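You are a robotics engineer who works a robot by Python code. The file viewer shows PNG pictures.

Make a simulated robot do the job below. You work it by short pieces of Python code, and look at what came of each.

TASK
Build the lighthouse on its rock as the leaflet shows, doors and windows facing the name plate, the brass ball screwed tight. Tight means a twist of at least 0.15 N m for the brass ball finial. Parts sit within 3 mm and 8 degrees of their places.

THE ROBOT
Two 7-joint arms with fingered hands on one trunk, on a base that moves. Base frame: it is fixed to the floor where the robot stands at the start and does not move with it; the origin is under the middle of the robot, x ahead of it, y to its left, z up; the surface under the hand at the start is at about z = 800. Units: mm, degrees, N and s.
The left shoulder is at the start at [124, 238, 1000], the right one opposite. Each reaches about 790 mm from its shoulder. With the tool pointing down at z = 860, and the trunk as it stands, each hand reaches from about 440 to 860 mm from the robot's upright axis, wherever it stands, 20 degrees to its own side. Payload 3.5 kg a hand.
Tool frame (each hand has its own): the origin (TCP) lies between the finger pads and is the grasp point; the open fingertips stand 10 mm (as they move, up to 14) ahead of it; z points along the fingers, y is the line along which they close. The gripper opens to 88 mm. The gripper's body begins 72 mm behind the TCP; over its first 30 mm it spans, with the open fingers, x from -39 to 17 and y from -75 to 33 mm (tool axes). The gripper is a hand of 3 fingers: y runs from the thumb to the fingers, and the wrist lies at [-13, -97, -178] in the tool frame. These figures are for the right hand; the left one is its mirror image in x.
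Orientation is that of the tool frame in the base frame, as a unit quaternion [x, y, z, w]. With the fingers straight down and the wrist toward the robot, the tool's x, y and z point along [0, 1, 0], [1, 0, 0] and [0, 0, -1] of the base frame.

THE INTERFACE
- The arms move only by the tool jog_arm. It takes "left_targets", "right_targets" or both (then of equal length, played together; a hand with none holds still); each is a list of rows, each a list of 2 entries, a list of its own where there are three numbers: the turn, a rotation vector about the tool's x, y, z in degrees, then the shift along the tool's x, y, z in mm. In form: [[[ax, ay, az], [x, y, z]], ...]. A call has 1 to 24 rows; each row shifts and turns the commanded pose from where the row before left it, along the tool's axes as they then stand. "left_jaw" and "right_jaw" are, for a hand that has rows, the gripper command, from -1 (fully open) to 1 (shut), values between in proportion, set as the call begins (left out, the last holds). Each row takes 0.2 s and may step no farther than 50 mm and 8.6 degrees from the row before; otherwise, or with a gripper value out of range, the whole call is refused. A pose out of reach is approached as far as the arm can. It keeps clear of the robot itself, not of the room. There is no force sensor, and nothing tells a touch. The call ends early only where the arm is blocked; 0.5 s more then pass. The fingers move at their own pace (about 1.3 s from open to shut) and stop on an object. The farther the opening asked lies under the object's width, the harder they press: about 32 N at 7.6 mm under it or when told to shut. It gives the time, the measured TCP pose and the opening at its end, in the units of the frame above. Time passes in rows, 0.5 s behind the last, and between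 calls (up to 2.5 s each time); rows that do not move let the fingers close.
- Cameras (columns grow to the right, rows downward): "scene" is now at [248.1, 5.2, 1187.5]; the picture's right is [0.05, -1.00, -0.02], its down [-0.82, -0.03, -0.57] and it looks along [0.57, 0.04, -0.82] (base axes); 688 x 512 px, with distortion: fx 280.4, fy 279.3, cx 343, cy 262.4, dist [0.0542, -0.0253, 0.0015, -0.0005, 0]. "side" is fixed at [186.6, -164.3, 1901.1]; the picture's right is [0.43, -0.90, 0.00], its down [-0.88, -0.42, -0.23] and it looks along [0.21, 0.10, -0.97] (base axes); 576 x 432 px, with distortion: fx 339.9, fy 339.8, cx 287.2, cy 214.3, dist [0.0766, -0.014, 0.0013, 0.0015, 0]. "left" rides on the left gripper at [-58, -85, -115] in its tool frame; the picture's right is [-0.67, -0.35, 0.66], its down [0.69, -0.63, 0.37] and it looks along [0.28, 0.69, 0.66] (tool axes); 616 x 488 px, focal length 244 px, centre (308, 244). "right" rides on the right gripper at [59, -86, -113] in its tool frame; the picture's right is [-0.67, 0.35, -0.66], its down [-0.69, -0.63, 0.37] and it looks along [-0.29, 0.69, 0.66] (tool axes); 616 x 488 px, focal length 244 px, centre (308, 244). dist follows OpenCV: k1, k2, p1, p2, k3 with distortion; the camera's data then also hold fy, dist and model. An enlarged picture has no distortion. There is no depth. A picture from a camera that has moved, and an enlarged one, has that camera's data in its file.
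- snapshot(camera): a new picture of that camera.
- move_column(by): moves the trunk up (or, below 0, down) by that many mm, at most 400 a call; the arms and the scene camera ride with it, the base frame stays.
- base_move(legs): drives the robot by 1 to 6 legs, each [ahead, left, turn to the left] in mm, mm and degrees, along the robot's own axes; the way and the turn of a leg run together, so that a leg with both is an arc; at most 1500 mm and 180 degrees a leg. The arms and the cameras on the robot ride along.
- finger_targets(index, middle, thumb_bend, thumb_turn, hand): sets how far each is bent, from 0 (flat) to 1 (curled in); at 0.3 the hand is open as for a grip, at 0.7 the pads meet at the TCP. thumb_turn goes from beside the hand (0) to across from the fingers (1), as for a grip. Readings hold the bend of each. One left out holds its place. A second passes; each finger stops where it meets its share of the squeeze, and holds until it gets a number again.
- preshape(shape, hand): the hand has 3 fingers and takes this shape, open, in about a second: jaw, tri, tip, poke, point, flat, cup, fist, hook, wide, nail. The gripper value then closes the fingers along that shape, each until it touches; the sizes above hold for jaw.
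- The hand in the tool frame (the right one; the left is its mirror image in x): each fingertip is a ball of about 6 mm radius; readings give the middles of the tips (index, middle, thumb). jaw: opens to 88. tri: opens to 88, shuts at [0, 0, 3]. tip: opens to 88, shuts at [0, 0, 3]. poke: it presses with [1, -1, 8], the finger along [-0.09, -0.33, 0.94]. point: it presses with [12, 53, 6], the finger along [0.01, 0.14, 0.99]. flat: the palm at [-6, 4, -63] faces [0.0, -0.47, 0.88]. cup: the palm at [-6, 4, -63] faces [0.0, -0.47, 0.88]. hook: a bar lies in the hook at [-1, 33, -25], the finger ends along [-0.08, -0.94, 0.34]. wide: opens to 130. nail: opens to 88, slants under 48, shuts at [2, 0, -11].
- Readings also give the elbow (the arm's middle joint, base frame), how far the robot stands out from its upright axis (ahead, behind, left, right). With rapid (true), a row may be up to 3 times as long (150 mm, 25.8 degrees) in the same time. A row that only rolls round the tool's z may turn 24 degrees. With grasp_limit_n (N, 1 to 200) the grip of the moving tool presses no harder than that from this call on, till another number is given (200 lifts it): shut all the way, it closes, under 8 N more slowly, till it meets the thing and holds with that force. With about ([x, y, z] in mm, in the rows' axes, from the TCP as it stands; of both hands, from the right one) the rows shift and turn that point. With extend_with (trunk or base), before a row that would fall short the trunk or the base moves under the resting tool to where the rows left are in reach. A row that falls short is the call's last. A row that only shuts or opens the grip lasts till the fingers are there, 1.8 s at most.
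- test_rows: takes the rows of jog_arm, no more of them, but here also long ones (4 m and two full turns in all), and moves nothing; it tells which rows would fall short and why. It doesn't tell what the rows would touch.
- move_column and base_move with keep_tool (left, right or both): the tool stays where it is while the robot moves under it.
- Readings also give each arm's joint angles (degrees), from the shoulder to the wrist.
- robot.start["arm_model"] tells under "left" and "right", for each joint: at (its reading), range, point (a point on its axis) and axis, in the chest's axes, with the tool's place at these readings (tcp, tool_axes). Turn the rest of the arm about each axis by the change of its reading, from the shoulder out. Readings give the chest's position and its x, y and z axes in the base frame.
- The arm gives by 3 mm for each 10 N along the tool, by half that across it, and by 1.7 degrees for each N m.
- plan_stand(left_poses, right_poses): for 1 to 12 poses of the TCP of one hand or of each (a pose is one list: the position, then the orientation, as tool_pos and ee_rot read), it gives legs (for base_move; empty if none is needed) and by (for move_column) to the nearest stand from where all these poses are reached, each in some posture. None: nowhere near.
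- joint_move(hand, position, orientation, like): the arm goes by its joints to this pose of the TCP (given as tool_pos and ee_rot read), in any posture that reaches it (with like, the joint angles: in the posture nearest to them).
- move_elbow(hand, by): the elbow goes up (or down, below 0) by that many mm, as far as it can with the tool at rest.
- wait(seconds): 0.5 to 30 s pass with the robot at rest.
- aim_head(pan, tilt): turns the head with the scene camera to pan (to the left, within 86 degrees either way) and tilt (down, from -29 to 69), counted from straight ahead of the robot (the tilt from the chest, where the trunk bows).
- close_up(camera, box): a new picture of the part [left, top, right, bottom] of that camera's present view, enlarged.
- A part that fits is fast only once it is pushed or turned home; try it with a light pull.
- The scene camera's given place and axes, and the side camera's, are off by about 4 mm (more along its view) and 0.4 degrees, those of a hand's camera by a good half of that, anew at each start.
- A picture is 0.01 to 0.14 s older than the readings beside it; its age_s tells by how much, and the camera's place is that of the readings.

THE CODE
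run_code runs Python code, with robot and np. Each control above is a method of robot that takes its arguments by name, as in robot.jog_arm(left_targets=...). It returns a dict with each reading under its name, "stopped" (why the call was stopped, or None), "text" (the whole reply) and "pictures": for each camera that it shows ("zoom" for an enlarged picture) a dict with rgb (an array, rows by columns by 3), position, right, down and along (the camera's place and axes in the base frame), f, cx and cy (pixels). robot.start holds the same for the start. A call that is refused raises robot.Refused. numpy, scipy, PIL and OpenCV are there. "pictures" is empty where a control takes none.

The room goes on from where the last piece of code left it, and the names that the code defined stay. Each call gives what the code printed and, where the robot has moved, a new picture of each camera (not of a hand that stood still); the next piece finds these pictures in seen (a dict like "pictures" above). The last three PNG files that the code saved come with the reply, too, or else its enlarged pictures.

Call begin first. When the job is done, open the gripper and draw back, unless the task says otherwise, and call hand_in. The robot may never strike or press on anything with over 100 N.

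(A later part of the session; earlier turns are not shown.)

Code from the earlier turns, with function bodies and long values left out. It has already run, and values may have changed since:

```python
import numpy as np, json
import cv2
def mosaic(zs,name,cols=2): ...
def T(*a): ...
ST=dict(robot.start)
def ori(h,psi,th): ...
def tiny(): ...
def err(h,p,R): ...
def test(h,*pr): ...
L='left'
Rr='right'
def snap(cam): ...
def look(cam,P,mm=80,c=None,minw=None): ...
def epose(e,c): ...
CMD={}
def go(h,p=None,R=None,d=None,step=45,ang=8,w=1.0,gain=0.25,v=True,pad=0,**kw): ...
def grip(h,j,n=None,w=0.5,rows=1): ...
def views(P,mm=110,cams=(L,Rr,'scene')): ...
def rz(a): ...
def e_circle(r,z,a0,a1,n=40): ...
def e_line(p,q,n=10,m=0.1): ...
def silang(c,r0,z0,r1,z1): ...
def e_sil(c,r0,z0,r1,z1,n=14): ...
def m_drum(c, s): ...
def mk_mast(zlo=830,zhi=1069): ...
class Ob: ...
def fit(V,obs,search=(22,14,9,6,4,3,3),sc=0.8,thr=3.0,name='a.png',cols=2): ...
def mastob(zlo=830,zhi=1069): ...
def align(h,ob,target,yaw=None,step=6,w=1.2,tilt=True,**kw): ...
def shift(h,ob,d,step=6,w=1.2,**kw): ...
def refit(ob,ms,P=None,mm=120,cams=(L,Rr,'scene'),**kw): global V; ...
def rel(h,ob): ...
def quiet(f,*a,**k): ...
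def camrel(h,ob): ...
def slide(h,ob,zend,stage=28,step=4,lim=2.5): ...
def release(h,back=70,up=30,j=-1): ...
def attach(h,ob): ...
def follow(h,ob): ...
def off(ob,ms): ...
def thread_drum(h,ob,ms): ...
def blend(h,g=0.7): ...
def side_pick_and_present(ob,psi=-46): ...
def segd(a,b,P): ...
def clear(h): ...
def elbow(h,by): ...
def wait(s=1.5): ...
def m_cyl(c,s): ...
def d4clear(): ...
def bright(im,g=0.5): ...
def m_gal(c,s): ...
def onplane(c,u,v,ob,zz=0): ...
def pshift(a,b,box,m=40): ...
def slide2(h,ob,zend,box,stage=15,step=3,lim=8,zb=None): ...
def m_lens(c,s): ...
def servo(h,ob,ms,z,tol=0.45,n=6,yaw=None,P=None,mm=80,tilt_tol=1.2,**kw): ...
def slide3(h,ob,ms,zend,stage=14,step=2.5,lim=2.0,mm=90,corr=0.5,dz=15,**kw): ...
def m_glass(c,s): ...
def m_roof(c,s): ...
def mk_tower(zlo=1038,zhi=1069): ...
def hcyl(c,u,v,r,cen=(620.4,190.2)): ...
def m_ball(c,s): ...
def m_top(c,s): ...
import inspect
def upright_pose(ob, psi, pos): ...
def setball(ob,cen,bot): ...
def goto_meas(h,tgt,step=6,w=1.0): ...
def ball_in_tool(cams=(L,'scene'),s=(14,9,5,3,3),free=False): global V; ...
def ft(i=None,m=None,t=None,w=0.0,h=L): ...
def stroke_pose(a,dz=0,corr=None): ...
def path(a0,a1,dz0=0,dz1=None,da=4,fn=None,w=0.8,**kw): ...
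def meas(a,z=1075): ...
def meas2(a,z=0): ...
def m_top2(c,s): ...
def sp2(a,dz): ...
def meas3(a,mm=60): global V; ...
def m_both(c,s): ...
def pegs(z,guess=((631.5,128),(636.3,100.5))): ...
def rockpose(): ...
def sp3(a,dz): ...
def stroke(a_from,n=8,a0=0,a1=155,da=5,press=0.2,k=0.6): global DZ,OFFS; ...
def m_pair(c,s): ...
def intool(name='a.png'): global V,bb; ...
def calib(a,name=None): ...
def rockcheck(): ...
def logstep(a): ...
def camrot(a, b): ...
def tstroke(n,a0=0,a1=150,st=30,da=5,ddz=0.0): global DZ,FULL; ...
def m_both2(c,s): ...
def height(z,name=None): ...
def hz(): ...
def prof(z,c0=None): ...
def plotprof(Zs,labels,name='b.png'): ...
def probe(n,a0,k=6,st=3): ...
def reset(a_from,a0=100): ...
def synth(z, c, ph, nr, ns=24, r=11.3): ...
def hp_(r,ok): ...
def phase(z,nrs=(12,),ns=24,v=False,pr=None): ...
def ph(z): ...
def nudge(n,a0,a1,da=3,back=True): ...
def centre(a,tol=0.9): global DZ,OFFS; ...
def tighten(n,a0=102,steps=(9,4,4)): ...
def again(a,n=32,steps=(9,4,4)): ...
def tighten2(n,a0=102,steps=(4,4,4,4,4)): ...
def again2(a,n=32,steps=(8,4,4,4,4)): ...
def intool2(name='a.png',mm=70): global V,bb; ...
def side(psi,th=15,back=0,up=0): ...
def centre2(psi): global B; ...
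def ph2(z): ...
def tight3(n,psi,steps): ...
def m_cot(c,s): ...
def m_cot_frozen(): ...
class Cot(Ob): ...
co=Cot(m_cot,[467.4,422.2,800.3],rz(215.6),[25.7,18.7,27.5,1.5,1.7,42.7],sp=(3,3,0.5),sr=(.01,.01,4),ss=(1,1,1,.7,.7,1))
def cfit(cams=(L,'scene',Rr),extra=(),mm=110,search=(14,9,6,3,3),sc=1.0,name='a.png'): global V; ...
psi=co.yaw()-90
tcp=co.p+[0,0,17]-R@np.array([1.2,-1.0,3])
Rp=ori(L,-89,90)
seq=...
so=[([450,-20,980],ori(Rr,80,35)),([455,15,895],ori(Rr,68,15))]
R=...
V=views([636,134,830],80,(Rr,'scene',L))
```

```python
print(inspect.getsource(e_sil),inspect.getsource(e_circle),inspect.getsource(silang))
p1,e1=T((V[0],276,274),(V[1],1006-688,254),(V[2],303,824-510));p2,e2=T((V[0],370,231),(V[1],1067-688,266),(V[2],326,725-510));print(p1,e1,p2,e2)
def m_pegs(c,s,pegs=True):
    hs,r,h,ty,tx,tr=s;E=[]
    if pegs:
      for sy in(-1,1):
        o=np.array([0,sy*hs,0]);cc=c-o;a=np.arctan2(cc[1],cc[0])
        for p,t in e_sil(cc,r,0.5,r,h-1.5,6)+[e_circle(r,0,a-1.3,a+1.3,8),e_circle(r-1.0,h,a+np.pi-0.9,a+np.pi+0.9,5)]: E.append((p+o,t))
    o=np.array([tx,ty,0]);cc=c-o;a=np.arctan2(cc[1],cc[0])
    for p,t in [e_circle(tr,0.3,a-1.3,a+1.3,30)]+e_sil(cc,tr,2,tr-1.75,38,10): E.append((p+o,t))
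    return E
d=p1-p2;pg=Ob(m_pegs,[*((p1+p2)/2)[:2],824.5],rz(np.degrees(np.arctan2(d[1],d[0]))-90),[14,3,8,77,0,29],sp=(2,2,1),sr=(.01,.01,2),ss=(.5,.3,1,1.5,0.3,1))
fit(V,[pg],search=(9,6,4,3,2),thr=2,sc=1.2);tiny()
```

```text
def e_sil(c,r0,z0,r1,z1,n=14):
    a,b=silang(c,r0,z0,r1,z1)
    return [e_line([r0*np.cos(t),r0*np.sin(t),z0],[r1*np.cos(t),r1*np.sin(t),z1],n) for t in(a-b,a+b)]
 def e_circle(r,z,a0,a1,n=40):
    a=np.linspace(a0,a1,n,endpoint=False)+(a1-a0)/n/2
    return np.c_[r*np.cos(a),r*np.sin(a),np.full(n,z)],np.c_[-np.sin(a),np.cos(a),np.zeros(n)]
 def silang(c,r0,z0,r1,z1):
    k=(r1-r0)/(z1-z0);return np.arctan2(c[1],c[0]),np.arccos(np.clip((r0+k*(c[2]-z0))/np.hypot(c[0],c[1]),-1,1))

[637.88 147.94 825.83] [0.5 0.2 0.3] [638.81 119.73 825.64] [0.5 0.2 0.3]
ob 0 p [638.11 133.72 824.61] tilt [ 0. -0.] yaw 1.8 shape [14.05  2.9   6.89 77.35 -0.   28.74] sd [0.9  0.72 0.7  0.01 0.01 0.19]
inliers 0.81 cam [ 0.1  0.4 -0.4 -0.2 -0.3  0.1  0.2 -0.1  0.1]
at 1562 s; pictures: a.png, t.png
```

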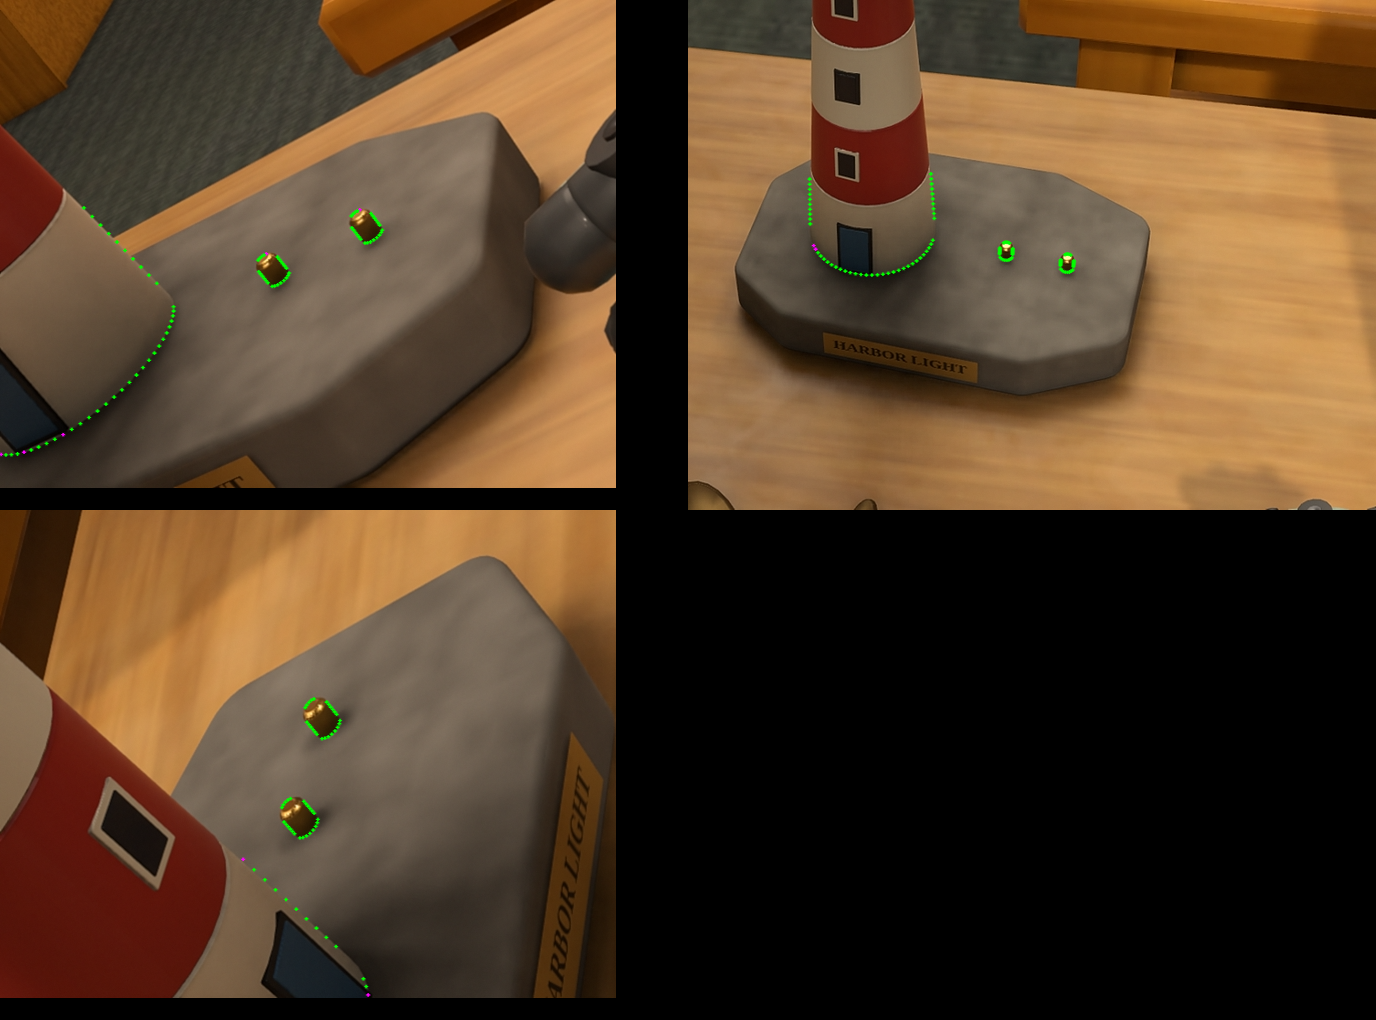

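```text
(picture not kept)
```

```python
MAST=np.array([635.7,211.0]);pg.pr[6:]=0.01;pg.pr[:6]=[1,1,.6,.01,.01,.15]
Rp=ori(L,-89.5,90)
go(L,[510,300,905],ori(L,-110,90),step=20,ang=7,w=0.0,gain=0);clear(L)
go(L,[510,180,905],Rp,step=20,ang=7,w=0.0,gain=0);clear(L)
go(L,[570,128,900],Rp,step=20,w=0.0,gain=0);clear(L)
go(L,[610,130,892],Rp,step=10,w=0.3,gain=0);clear(L)
```

```text
left at [511.2, 299.8, 907.1] err [ 1.2 -0.2  2.1] [ 0. -0.  0.] q [ 67.  83. -77. 110.  75. -42.  48.] elb [ 203.  503. 1189.] w 30.8
  to mast: forearm 250 hand 172 cam 233 leaflet corner 397 wrist [ 424.  345. 1085.]
left at [511.7, 180.2, 907.0] err [1.7 0.2 2. ] [-0.   0.2  0.1] q [ 73.  63. -77. 115.  65. -80. 104.] elb [ 284.  443. 1154.] w 30.6
  to mast: forearm 221 hand 147 cam 227 leaflet corner 295 wrist [ 415.  192. 1085.]
left at [571.2, 129.3, 902.1] err [1.2 1.3 2.1] [-0.   0.2  0.1] q [ 77.  49. -76.  98.  67. -79.  98.] elb [ 326.  381. 1138.] w 30.6
  to mast: forearm 176 hand 118 cam 205 leaflet corner 226 wrist [ 475.  141. 1080.]
left at [611.7, 131.6, 891.9] err [ 1.7  1.6 -0.1] [-0.   0.2  0.1] q [ 77.  45. -76.  86.  67. -73.  90.] elb [ 335.  363. 1132.] w 30.6
  to mast: forearm 138 hand 91 cam 176 leaflet corner 211 wrist [ 515.  144. 1070.]
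at 1568 s; pictures: scene, left, side
```

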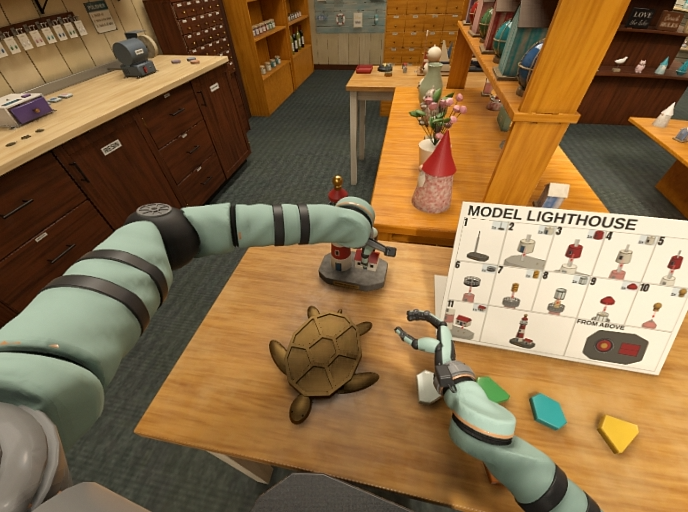

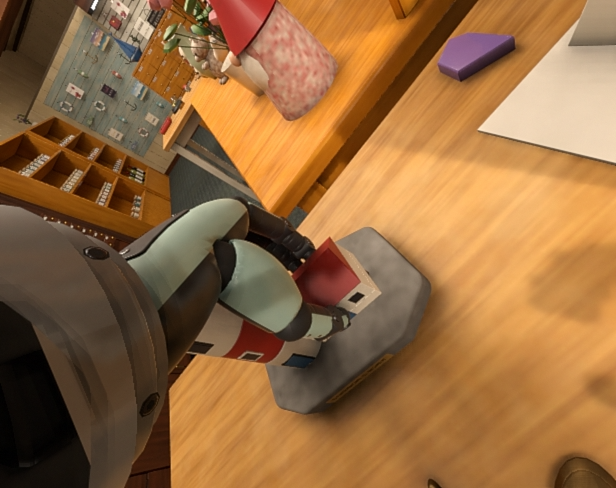

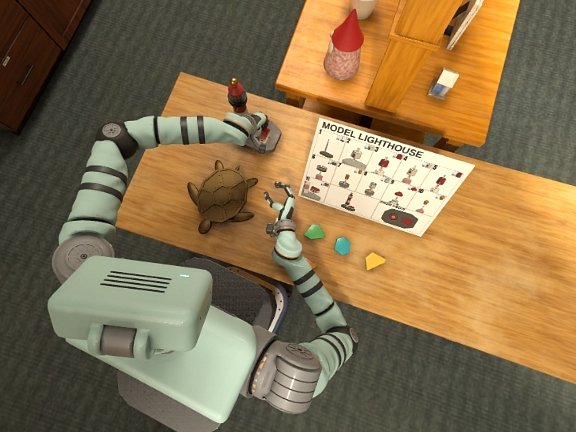

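```python
follow(L,co)
align(L,co,[*pg.p[:2],860],pg.yaw(),step=6);clear(L)
def cfit2(cams=(L,'scene',Rr),mm=110,search=(14,9,6,3,3),name='a.png'):
    global V
    V=views((co.p+pg.p)/2+[0,15,12],mm,cams);co.V=V
    quiet(fit,V,[co,pg],search=search,thr=2,sc=1.0,name=name);attach(L,co)
    print('offset',(pg.R.T@(co.p-pg.p)).round(2),'yaw %.2f'%(co.yaw()-pg.yaw()),'tilt',co.tilt().round(1),'pegs',pg.p.round(1),'in hand',co.hp.round(1),'err',err(L,*CMD[L])[0].round(1))
co.pr[:6]=[2,2,2,2,2,2];cfit2();mosaic([look(Rr,[620,170,960],260),look('side',[620,170,960],260)],'b.png');tiny()
```

```text
left at [638.4, 128.7, 881.7] err [ 0.7 -1.2  0.7] [ 0.1 -0.1  0.5] q [ 78.  40. -76.  76.  67. -68.  84.] elb [ 342.  337. 1125.] w 31.2
  to mast: forearm 119 hand 85 cam 164 leaflet corner 200 wrist [ 541.  140. 1060.]
offset [ 0.71 -1.74 35.04] yaw 0.52 tilt [-0.4 -0.3] pegs [637.5 134.  825.1] in hand [ 3.6 -0.1 21.5] err [ 0.7 -1.2  0.7]
at 1571 s; pictures: scene, left, side, a.png, b.png, t.png
```

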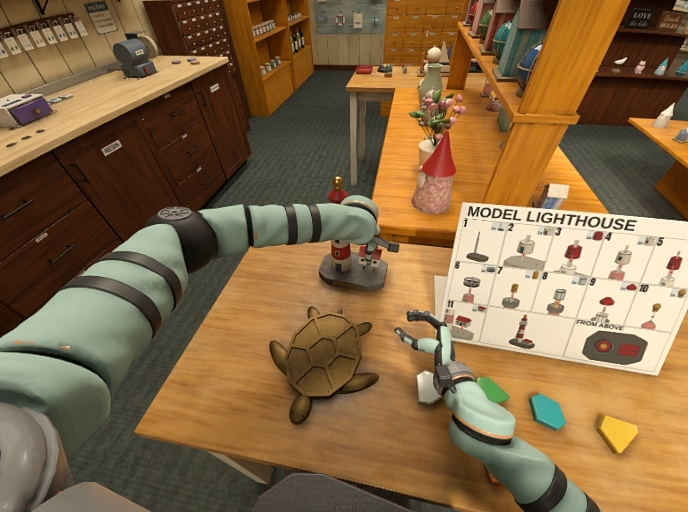

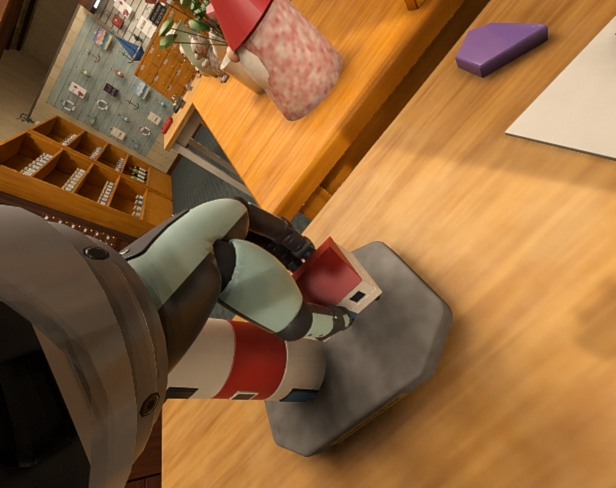

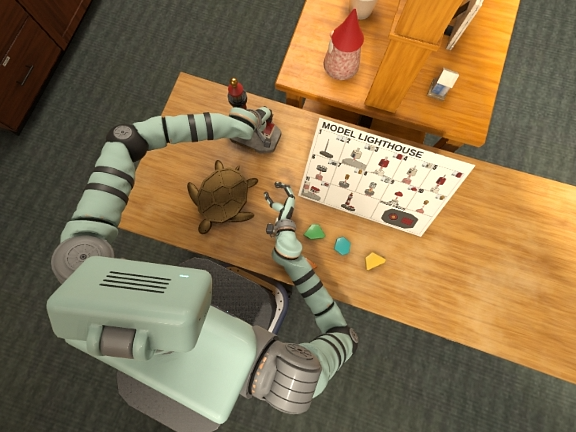

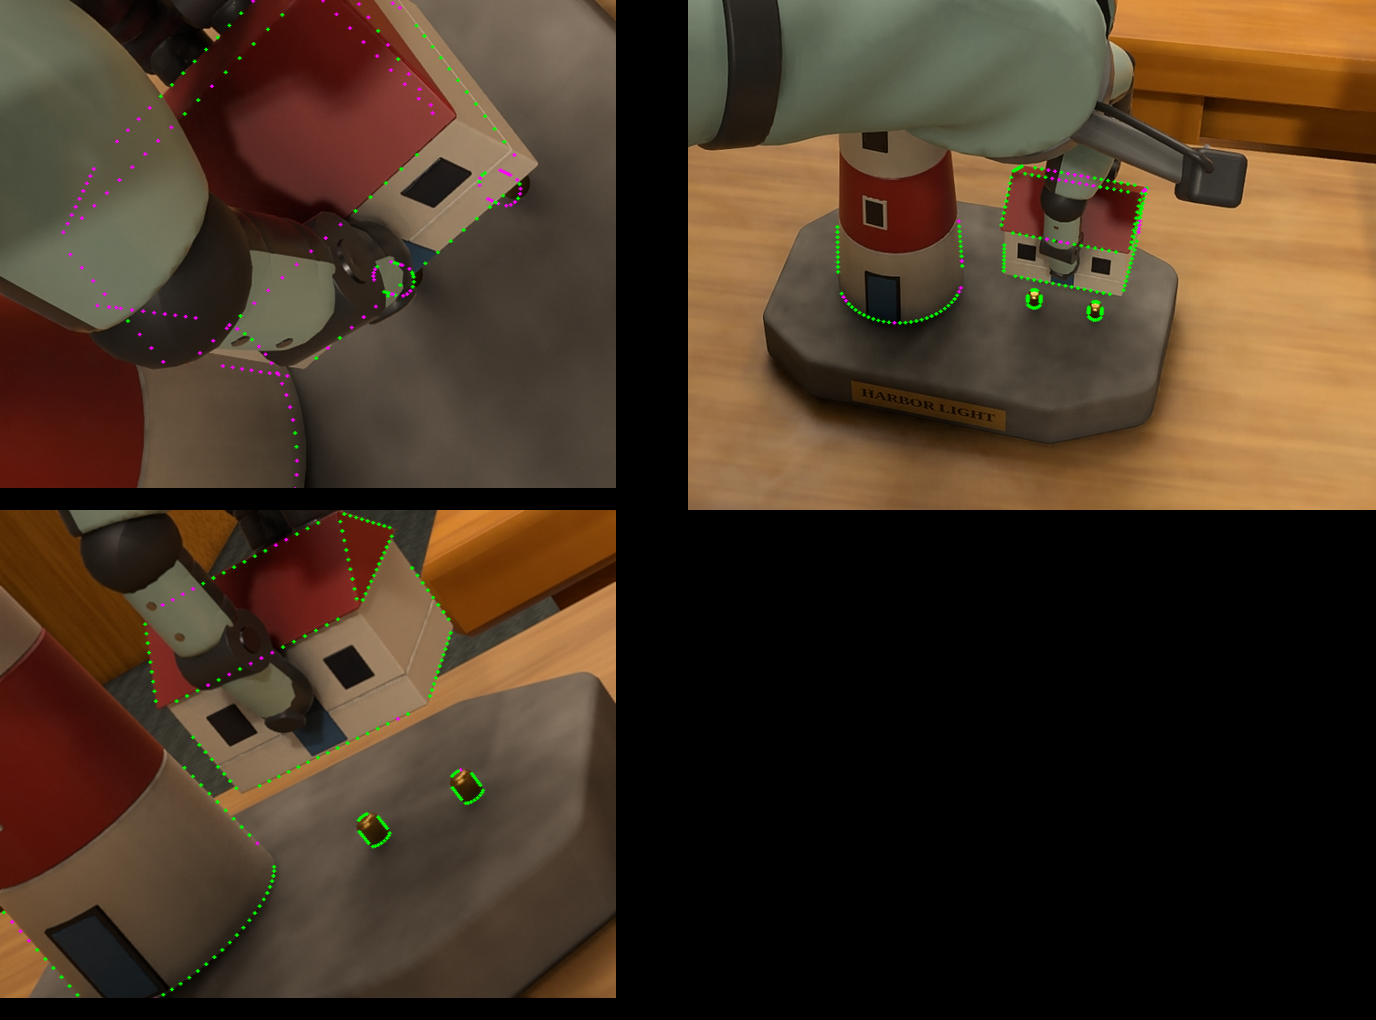

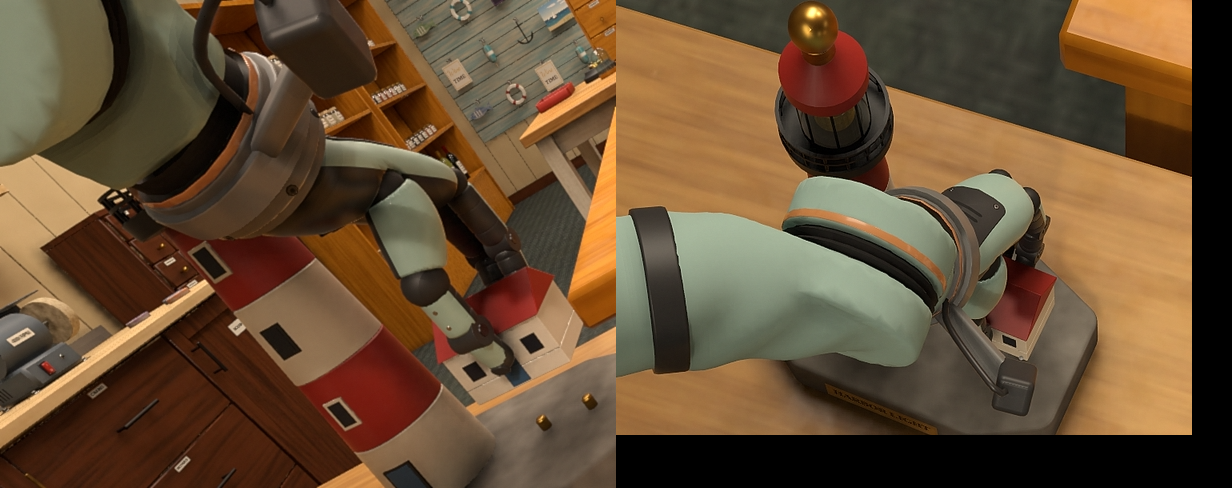

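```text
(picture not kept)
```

```python
cams2=('scene',Rr)
cfit2(cams2)
for zrel in (24,14,10.5,10.5):
    quiet(align,L,co,[*pg.p[:2],pg.p[2]+zrel],pg.yaw(),step=3,w=1.0);cfit2(cams2)
clear(L);tiny()
```

```text
offset [ 0.89 -1.68 34.94] yaw 0.39 tilt [-0.4 -0.3] pegs [637.4 133.6 825.5] in hand [ 3.2 -0.1 21.3] err [ 0.7 -1.2  0.7]
offset [-0.43  0.51 24.48] yaw -1.55 tilt [0.5 0.3] pegs [637.6 133.6 825.5] in hand [ 2.2 -1.3 19.9] err [ 1.7  0.2 -0.2]
offset [ 0.46 -0.55 14.54] yaw 1.16 tilt [0.  0.5] pegs [637.6 133.7 825.6] in hand [ 2.2 -1.7 21.3] err [ 2.7 -0.1  1.8]
offset [ 0.93  0.21 10.38] yaw -0.62 tilt [-0.2  0.2] pegs [637.5 133.6 825.7] in hand [ 2.8 -1.8 21.3] err [ 3.6 -0.4  1.7]
offset [-1.07  0.28 10.68] yaw -0.21 tilt [-0.  -0.2] pegs [637.8 133.7 825.7] in hand [ 2.1 -0.9 21.3] err [1.8 0.4 1.9]
  to mast: forearm 119 hand 83 cam 163 leaflet corner 208 wrist [ 540.  140. 1036.]
at 1578 s; pictures: scene, left, side, a.png, t.png
```

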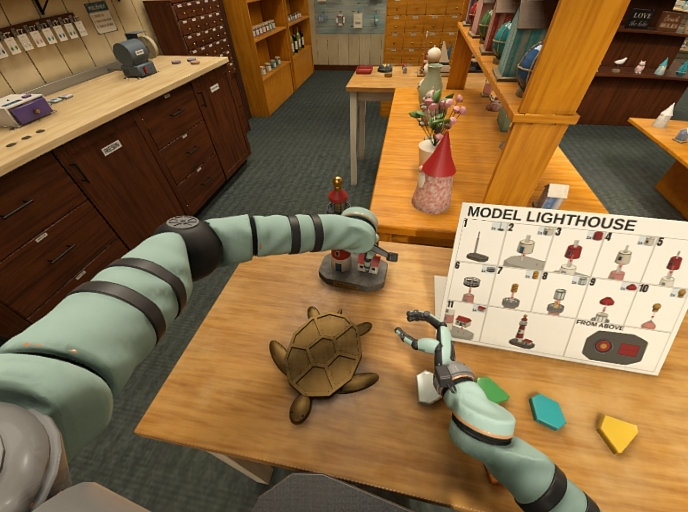

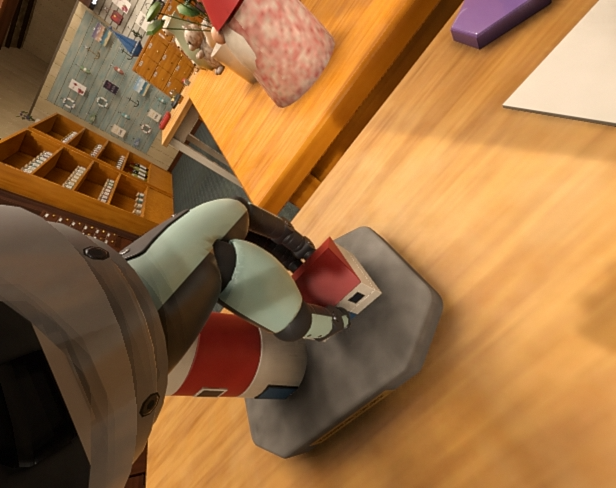

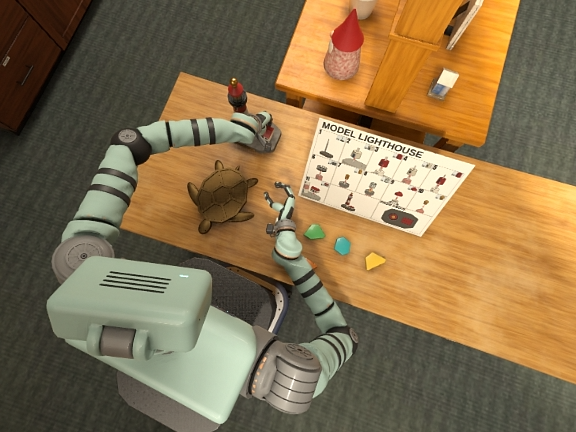

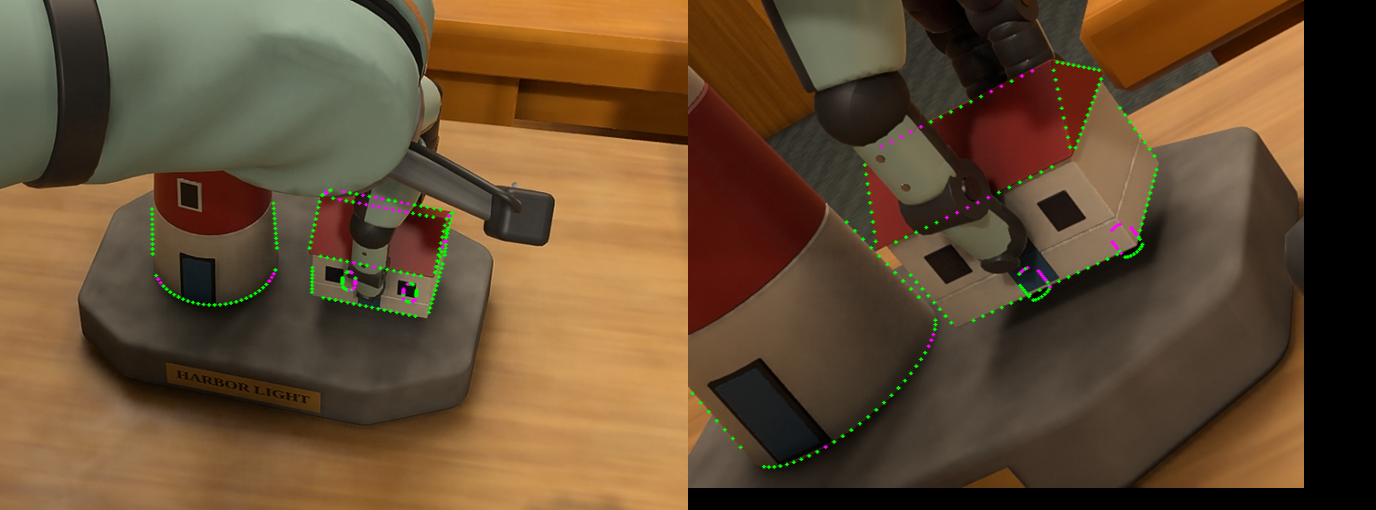

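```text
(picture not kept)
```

```python
pg.model=lambda c,s:m_pegs(c,s,False);pg.pr[:6]=[.6,.6,.4,.01,.01,.01]
def nudge_c(dz,g=0.6):
    o=(pg.p-co.p)[:2];quiet(shift,L,co,[*(g*o),dz],step=1.5,w=0.8);cfit2(cams2,search=(9,6,3,3))
for k in range(4):
    nudge_c(-0.6)
    if np.linalg.norm((pg.p-co.p)[:2])<0.45: break
for k in range(3): nudge_c(-1.6,0.4)
tiny()
```

```text
offset [-0.89  0.04  9.81] yaw -0.16 tilt [ 0.  -0.2] pegs [637.8 133.7 825.7] in hand [ 1.8 -0.8 20.9] err [1.3 0.7 1.3]
offset [0.26 0.05 8.99] yaw -0.10 tilt [ 0.  -0.2] pegs [637.7 133.7 825.7] in hand [ 1.3 -2.  21.7] err [3.  1.2 1.8]
offset [-0.12 -0.58  7.52] yaw -0.09 tilt [-0.  -0.2] pegs [637.8 133.7 825.7] in hand [ 2.2 -2.6 22.7] err [ 3.4 -0.3  3. ]
offset [ 0.17 -0.36  5.53] yaw 0.24 tilt [ 0.2 -0.8] pegs [637.7 133.7 825.7] in hand [ 1.7 -1.2 20.9] err [2.2 0.2 0.8]
offset [0.25 0.38 4.5 ] yaw 0.39 tilt [ 0.3 -0.7] pegs [637.7 133.6 825.7] in hand [ 2.  -2.1 21.5] err [3.2 0.5 2. ]
at 1585 s; pictures: scene, left, side, a.png, t.png
```

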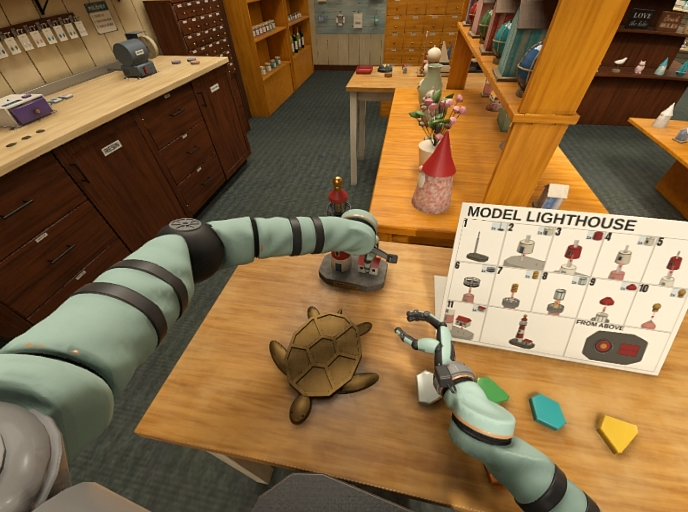

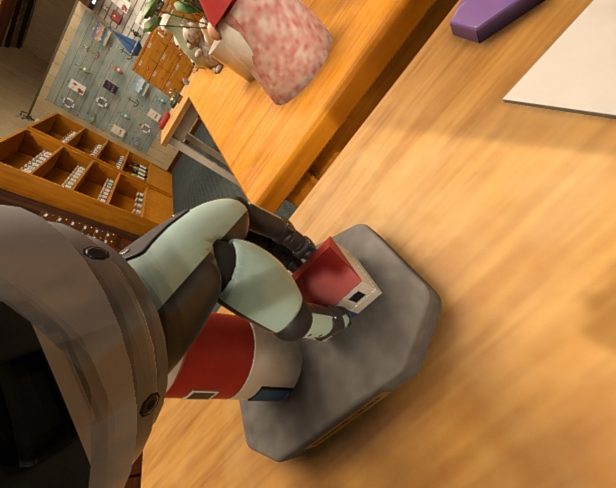

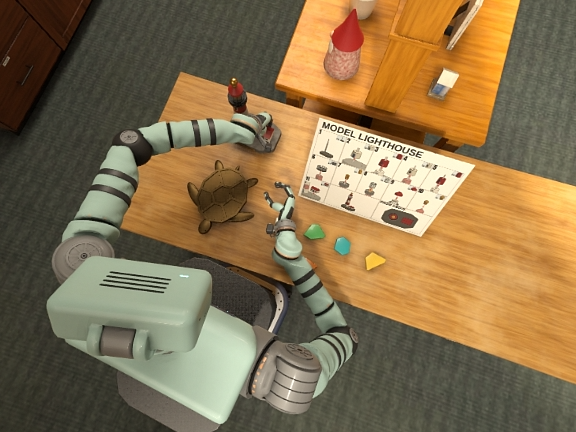

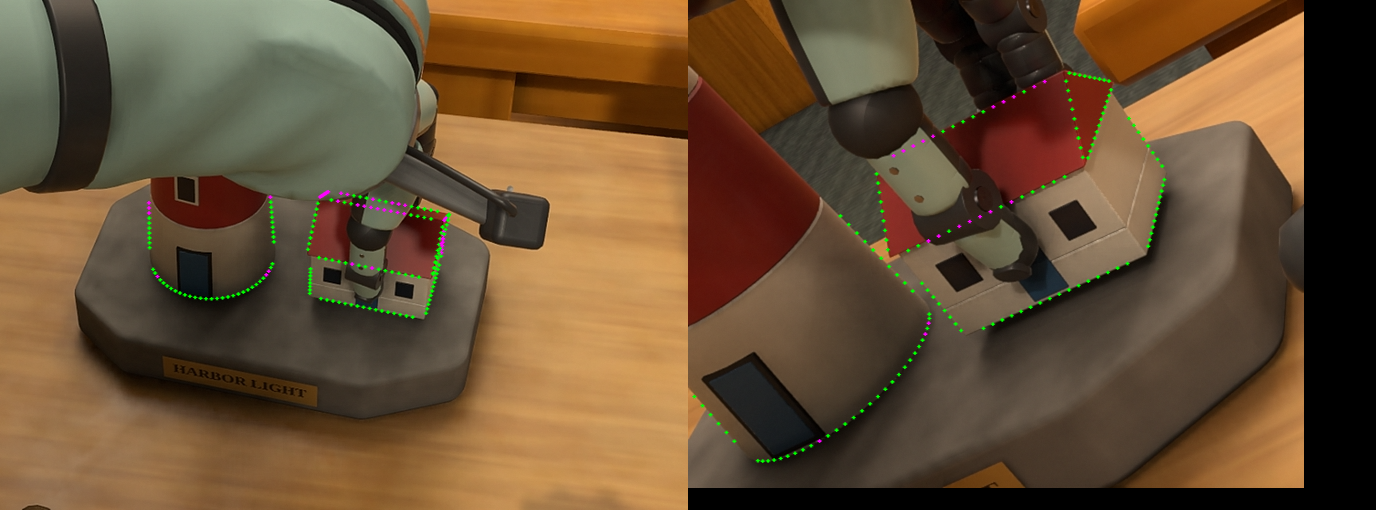

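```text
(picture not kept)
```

```python
for k in range(5): nudge_c(-1.5,0.3)
print(ST['left_gripper_width'],ST['left_fingertips']);tiny()
```

```text
offset [ 0.3  -0.1   3.36] yaw 0.18 tilt [ 0.3 -0.5] pegs [637.7 133.7 825.7] in hand [ 2.  -1.1 21.7] err [2.3 0.1 2.5]
offset [0.26 0.34 1.55] yaw 0.23 tilt [ 0.2 -0.3] pegs [637.7 133.6 825.7] in hand [ 0.9 -0.7 21.3] err [1.9 1.6 1.9]
offset [0.43 0.02 0.59] yaw 0.19 tilt [0.1 0.1] pegs [637.7 133.7 825.7] in hand [ 1.4 -0.4 21.2] err [1.9 0.9 2.3]
offset [ 0.43 -0.11  0.39] yaw 0.25 tilt [-0.5  0. ] pegs [637.7 133.7 825.7] in hand [ 1.5 -0.2 21. ] err [1.9 0.7 3.3]
offset [ 0.42 -0.12  0.3 ] yaw 0.33 tilt [-0.5  0.1] pegs [637.8 133.7 825.6] in hand [ 2.1 -0.3 21.8] err [2.1 0.1 5.5]
30.1 [[-4.8, 21.3, 3.7], [8.9, 20.8, 2.5], [0.0, -23.7, 1.2]]
at 1592 s; pictures: scene, left, side, a.png, t.png
```

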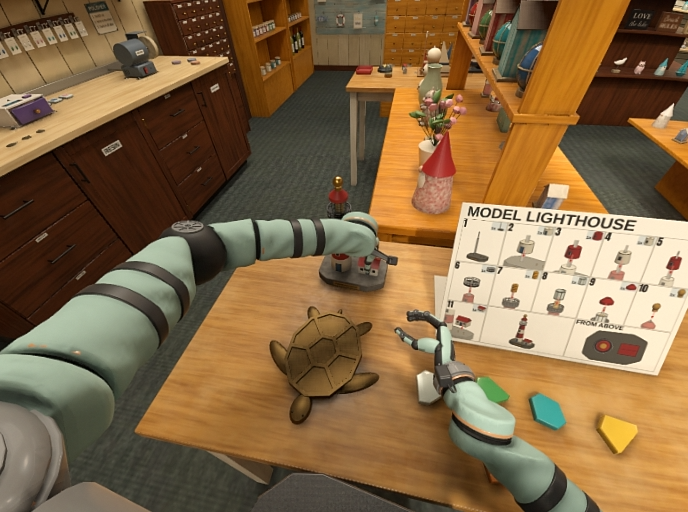

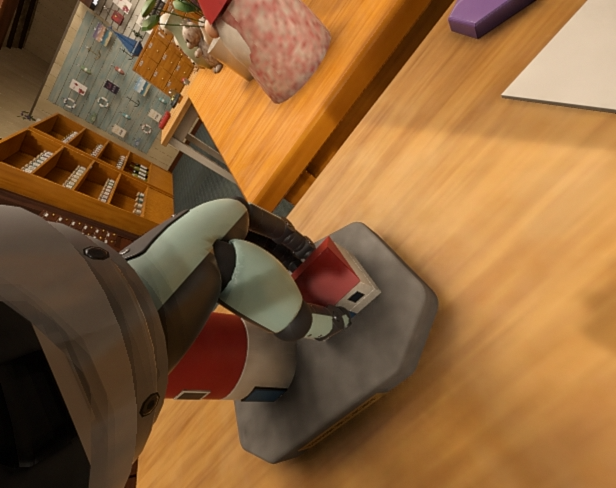

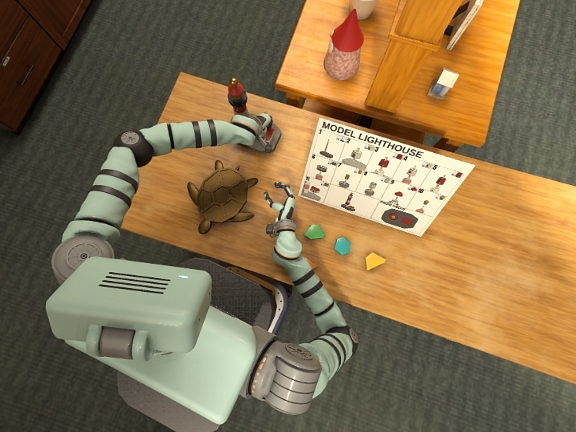

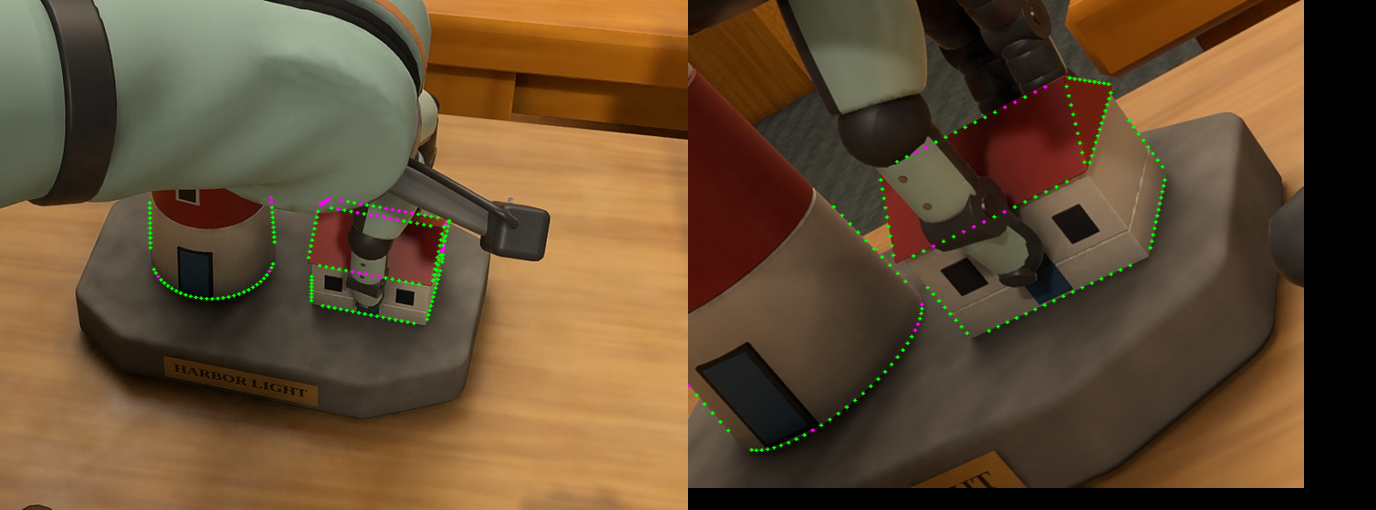

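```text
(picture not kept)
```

```python
nudge_c(-2.5,0)
print('press done');co.p[2]=pg.p[2]+0.3
go(L,d=[0,0,6],step=2,w=0.6,gain=0);cfit2(cams2,search=(9,6,3,3))
go(L,d=[0,0,2],step=1,w=0.8,gain=0);cfit2(cams2,search=(9,6,3,3))
tiny()
```

```text
offset [ 0.35 -0.2   0.37] yaw 0.24 tilt [-0.4  0.1] pegs [637.8 133.7 825.5] in hand [ 1.6 -0.1 20.8] err [1.8 0.5 7. ]
press done
left at [638.5, 132.3, 847.1] err [2.1 1.1 1.4] [-0.  -0.   0.3] q [ 74.  38. -77.  73.  63. -66.  85.] elb [ 339.  333. 1106.] w 31.2
offset [-0.46  0.43  0.76] yaw -0.11 tilt [-0.6  0.5] pegs [637.8 133.7 825.6] in hand [ 1.6 -1.1 20.8] err [2.1 1.1 1.4]
left at [638.1, 131.3, 849.4] err [1.7 0.1 1.7] [-0.  -0.   0.3] q [ 75.  38. -77.  73.  63. -66.  85.] elb [ 341.  333. 1107.] w 31.2
offset [-0.38  0.44  2.29] yaw 0.06 tilt [-0.3  0.3] pegs [637.8 133.7 825.6] in hand [ 2.6 -0.6 21.6] err [1.7 0.1 1.7]
at 1598 s; pictures: scene, side, a.png, t.png
```

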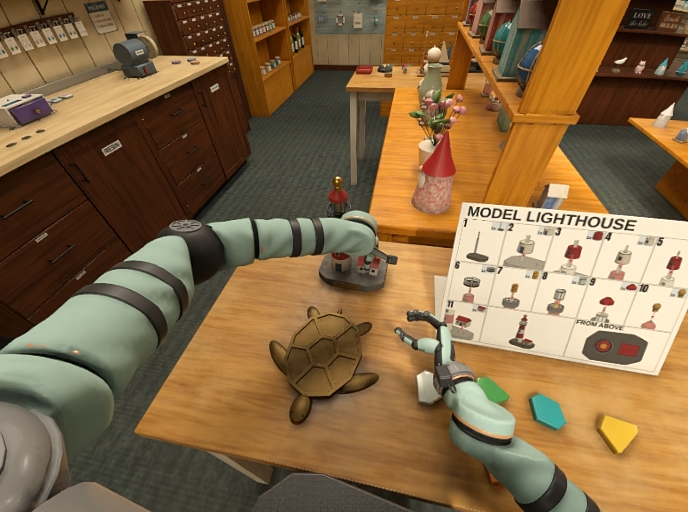

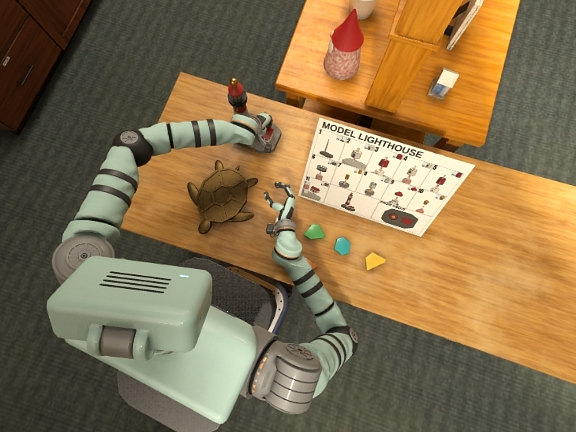

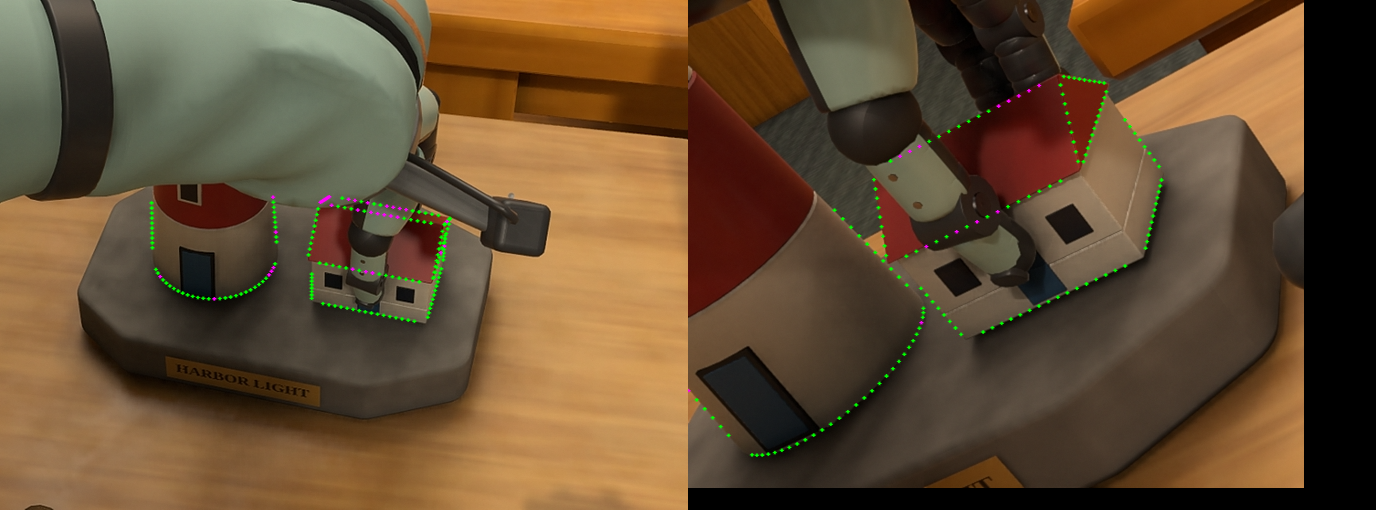

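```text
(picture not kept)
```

```python
go(L,d=[0.2,-0.2,-3.5],step=1,w=0.4,gain=0);go(L,d=[0,0,-4.5],step=1.5,w=0.6,gain=0);go(L,d=[0,0,4],step=2,w=0.5,gain=0)
co.p[2]=pg.p[2]+0.3
grip(L,-0.35,w=0.5)
go(L,d=[0,-4,48],step=8,w=0.1,gain=0);clear(L)
go(L,[560,125,915],step=15,w=0,gain=0)
go(L,[490,175,950],step=20,w=0,gain=0);clear(L)
go(L,[470,300,1000],ori(L,-80,70),step=25,w=1.0,gain=0,left_jaw=-1);clear(L)
cfit2(cams2,search=(9,6,3,3));tiny()
```

```text
left at [637.3, 132.1, 846.9] err [0.7 1.1 2.7] [-0.  -0.   0.3] q [ 74.  38. -77.  72.  62. -66.  84.] elb [ 338.  333. 1105.] w 31.6
left at [637.5, 132.0, 845.6] err [0.9 1.  5.9] [ 0.2 -0.2  0.3] q [ 74.  37. -77.  72.  62. -65.  84.] elb [ 337.  331. 1105.] w 31.7
left at [637.5, 131.8, 846.2] err [0.9 0.8 2.5] [ 0.1 -0.1  0.3] q [ 74.  38. -77.  72.  62. -66.  84.] elb [ 340.  333. 1105.] w 31.6
grip 57.6 [[-4.9, 35.1, 4.2], [8.6, 35.2, 2.9], [0.0, -35.9, 2.0]] [638.3, 133.0, 844.8]
left at [638.2, 128.0, 891.8] err [1.6 1.  0.1] [0.1 0.1 0.1] q [ 79.  40. -76.  77.  68. -71.  86.] elb [ 346.  340. 1132.] w 57.6
  to mast: forearm 120 hand 86 cam 166 leaflet corner 195 wrist [ 541.  137. 1070.]
left at [560.4, 126.1, 915.5] err [0.4 1.1 0.5] [-0.  -0.   0.1] q [ 78.  50. -76. 101.  69. -84. 102.] elb [ 326.  382. 1146.] w 57.6
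left at [490.5, 176.2, 950.8] err [0.5 1.2 0.8] [0.1 0.1 0.1] q [ 78.  66. -76. 122.  73. -88. 109.] elb [ 283.  446. 1184.] w 57.6
  to mast: forearm 246 hand 169 cam 248 leaflet corner 288 wrist [ 394.  185. 1129.]
left at [469.2, 299.3, 1001.7] err [-0.8 -0.7  1.7] [-0.1  0.2  0.1] q [ 65.  98. -66. 126.  78. -48.  90.] elb [ 140.  523. 1239.] w 87.9
  to mast: forearm 317 hand 217 cam 256 leaflet corner 388 wrist [ 361.  354. 1165.]
offset [-0.06  0.42  0.31] yaw 1.19 tilt [-0.5  0.1] pegs [638.  133.4 825.6] in hand [-120.8  137.7  230.6] err [-0.8 -0.7  1.7]
at 1612 s; pictures: scene, left, side, a.png, t.png
```

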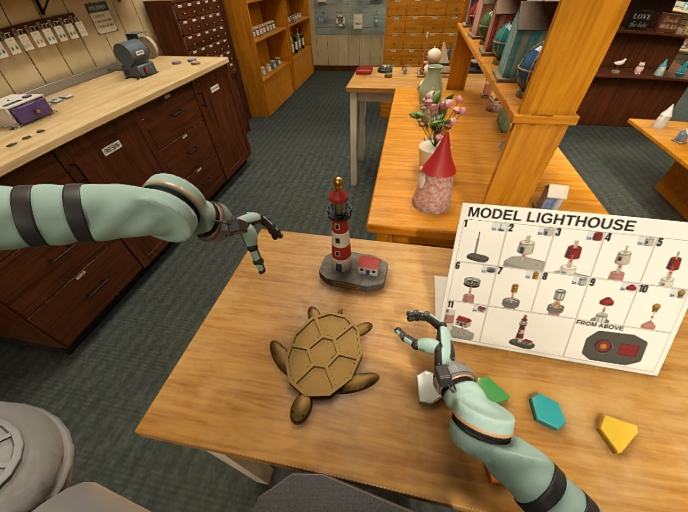

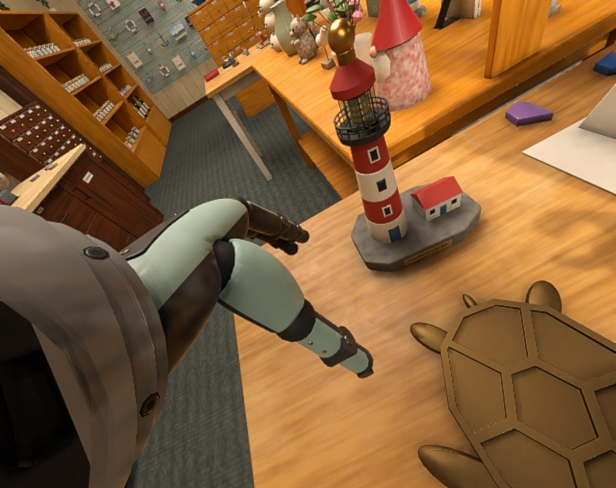

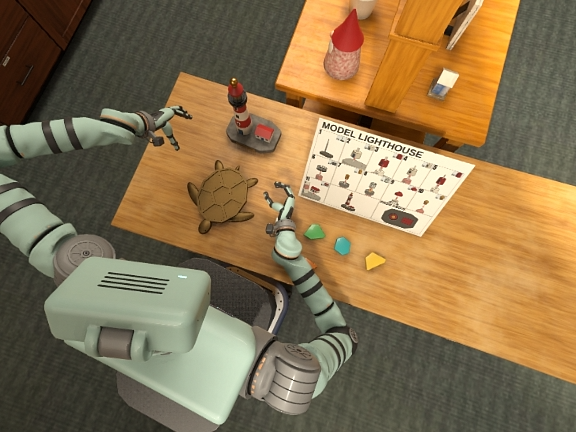

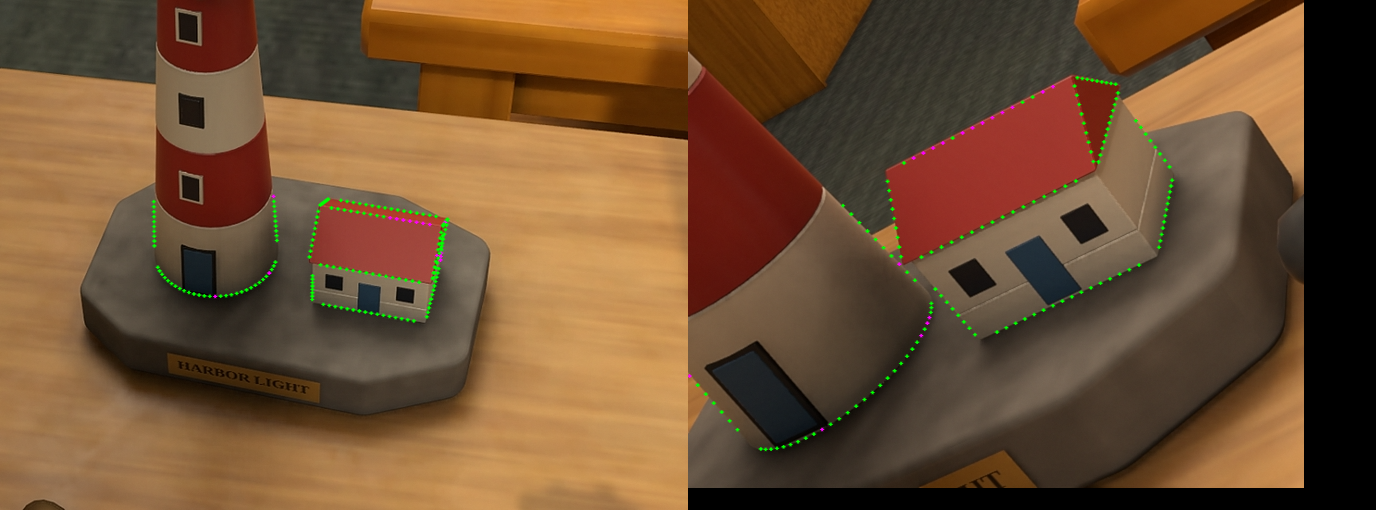

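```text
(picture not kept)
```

```python
go(Rr,[440,-20,970],ori(Rr,80,35),step=25,w=0.1,right_jaw=-1)
go(Rr,[440,-110,1060],ori(Rr,95,50),step=25,w=1.0)
zt=look('scene',[636,211,900],190);zl=look(L,[636,211,910],220);zu=look(L,[636,211,1040],110)
mosaic([zt,zl,zu,look(Rr,[636,190,950],330)],'a.png')
s0=robot.start['pictures']['side']['rgb'];s1=snap('side')['rgb']
mosaic([cv2.resize(s[40:330,110:520],None,fx=1.65,fy=1.65,interpolation=cv2.INTER_CUBIC) for s in(s0,s1)],'b.png');tiny()
```

```text
right at [440.5, -19.9, 968.7] err [ 0.5  0.1 -1.3] [-0.1 -0.1 -0.3] q [ 41.  48. -50. 131.  33. -66. 135.] elb [ 233. -424. 1010.] w 85.6
right at [440.9, -110.7, 1060.1] err [ 0.9 -0.7  0.1] [ 0.2 -0.2  0. ] q [ 62.  78. -49. 132.  80. -52. 101.] elb [ 217. -496. 1182.] w 85.6
at 1617 s; pictures: scene, right, side, a.png, b.png, t.png
```

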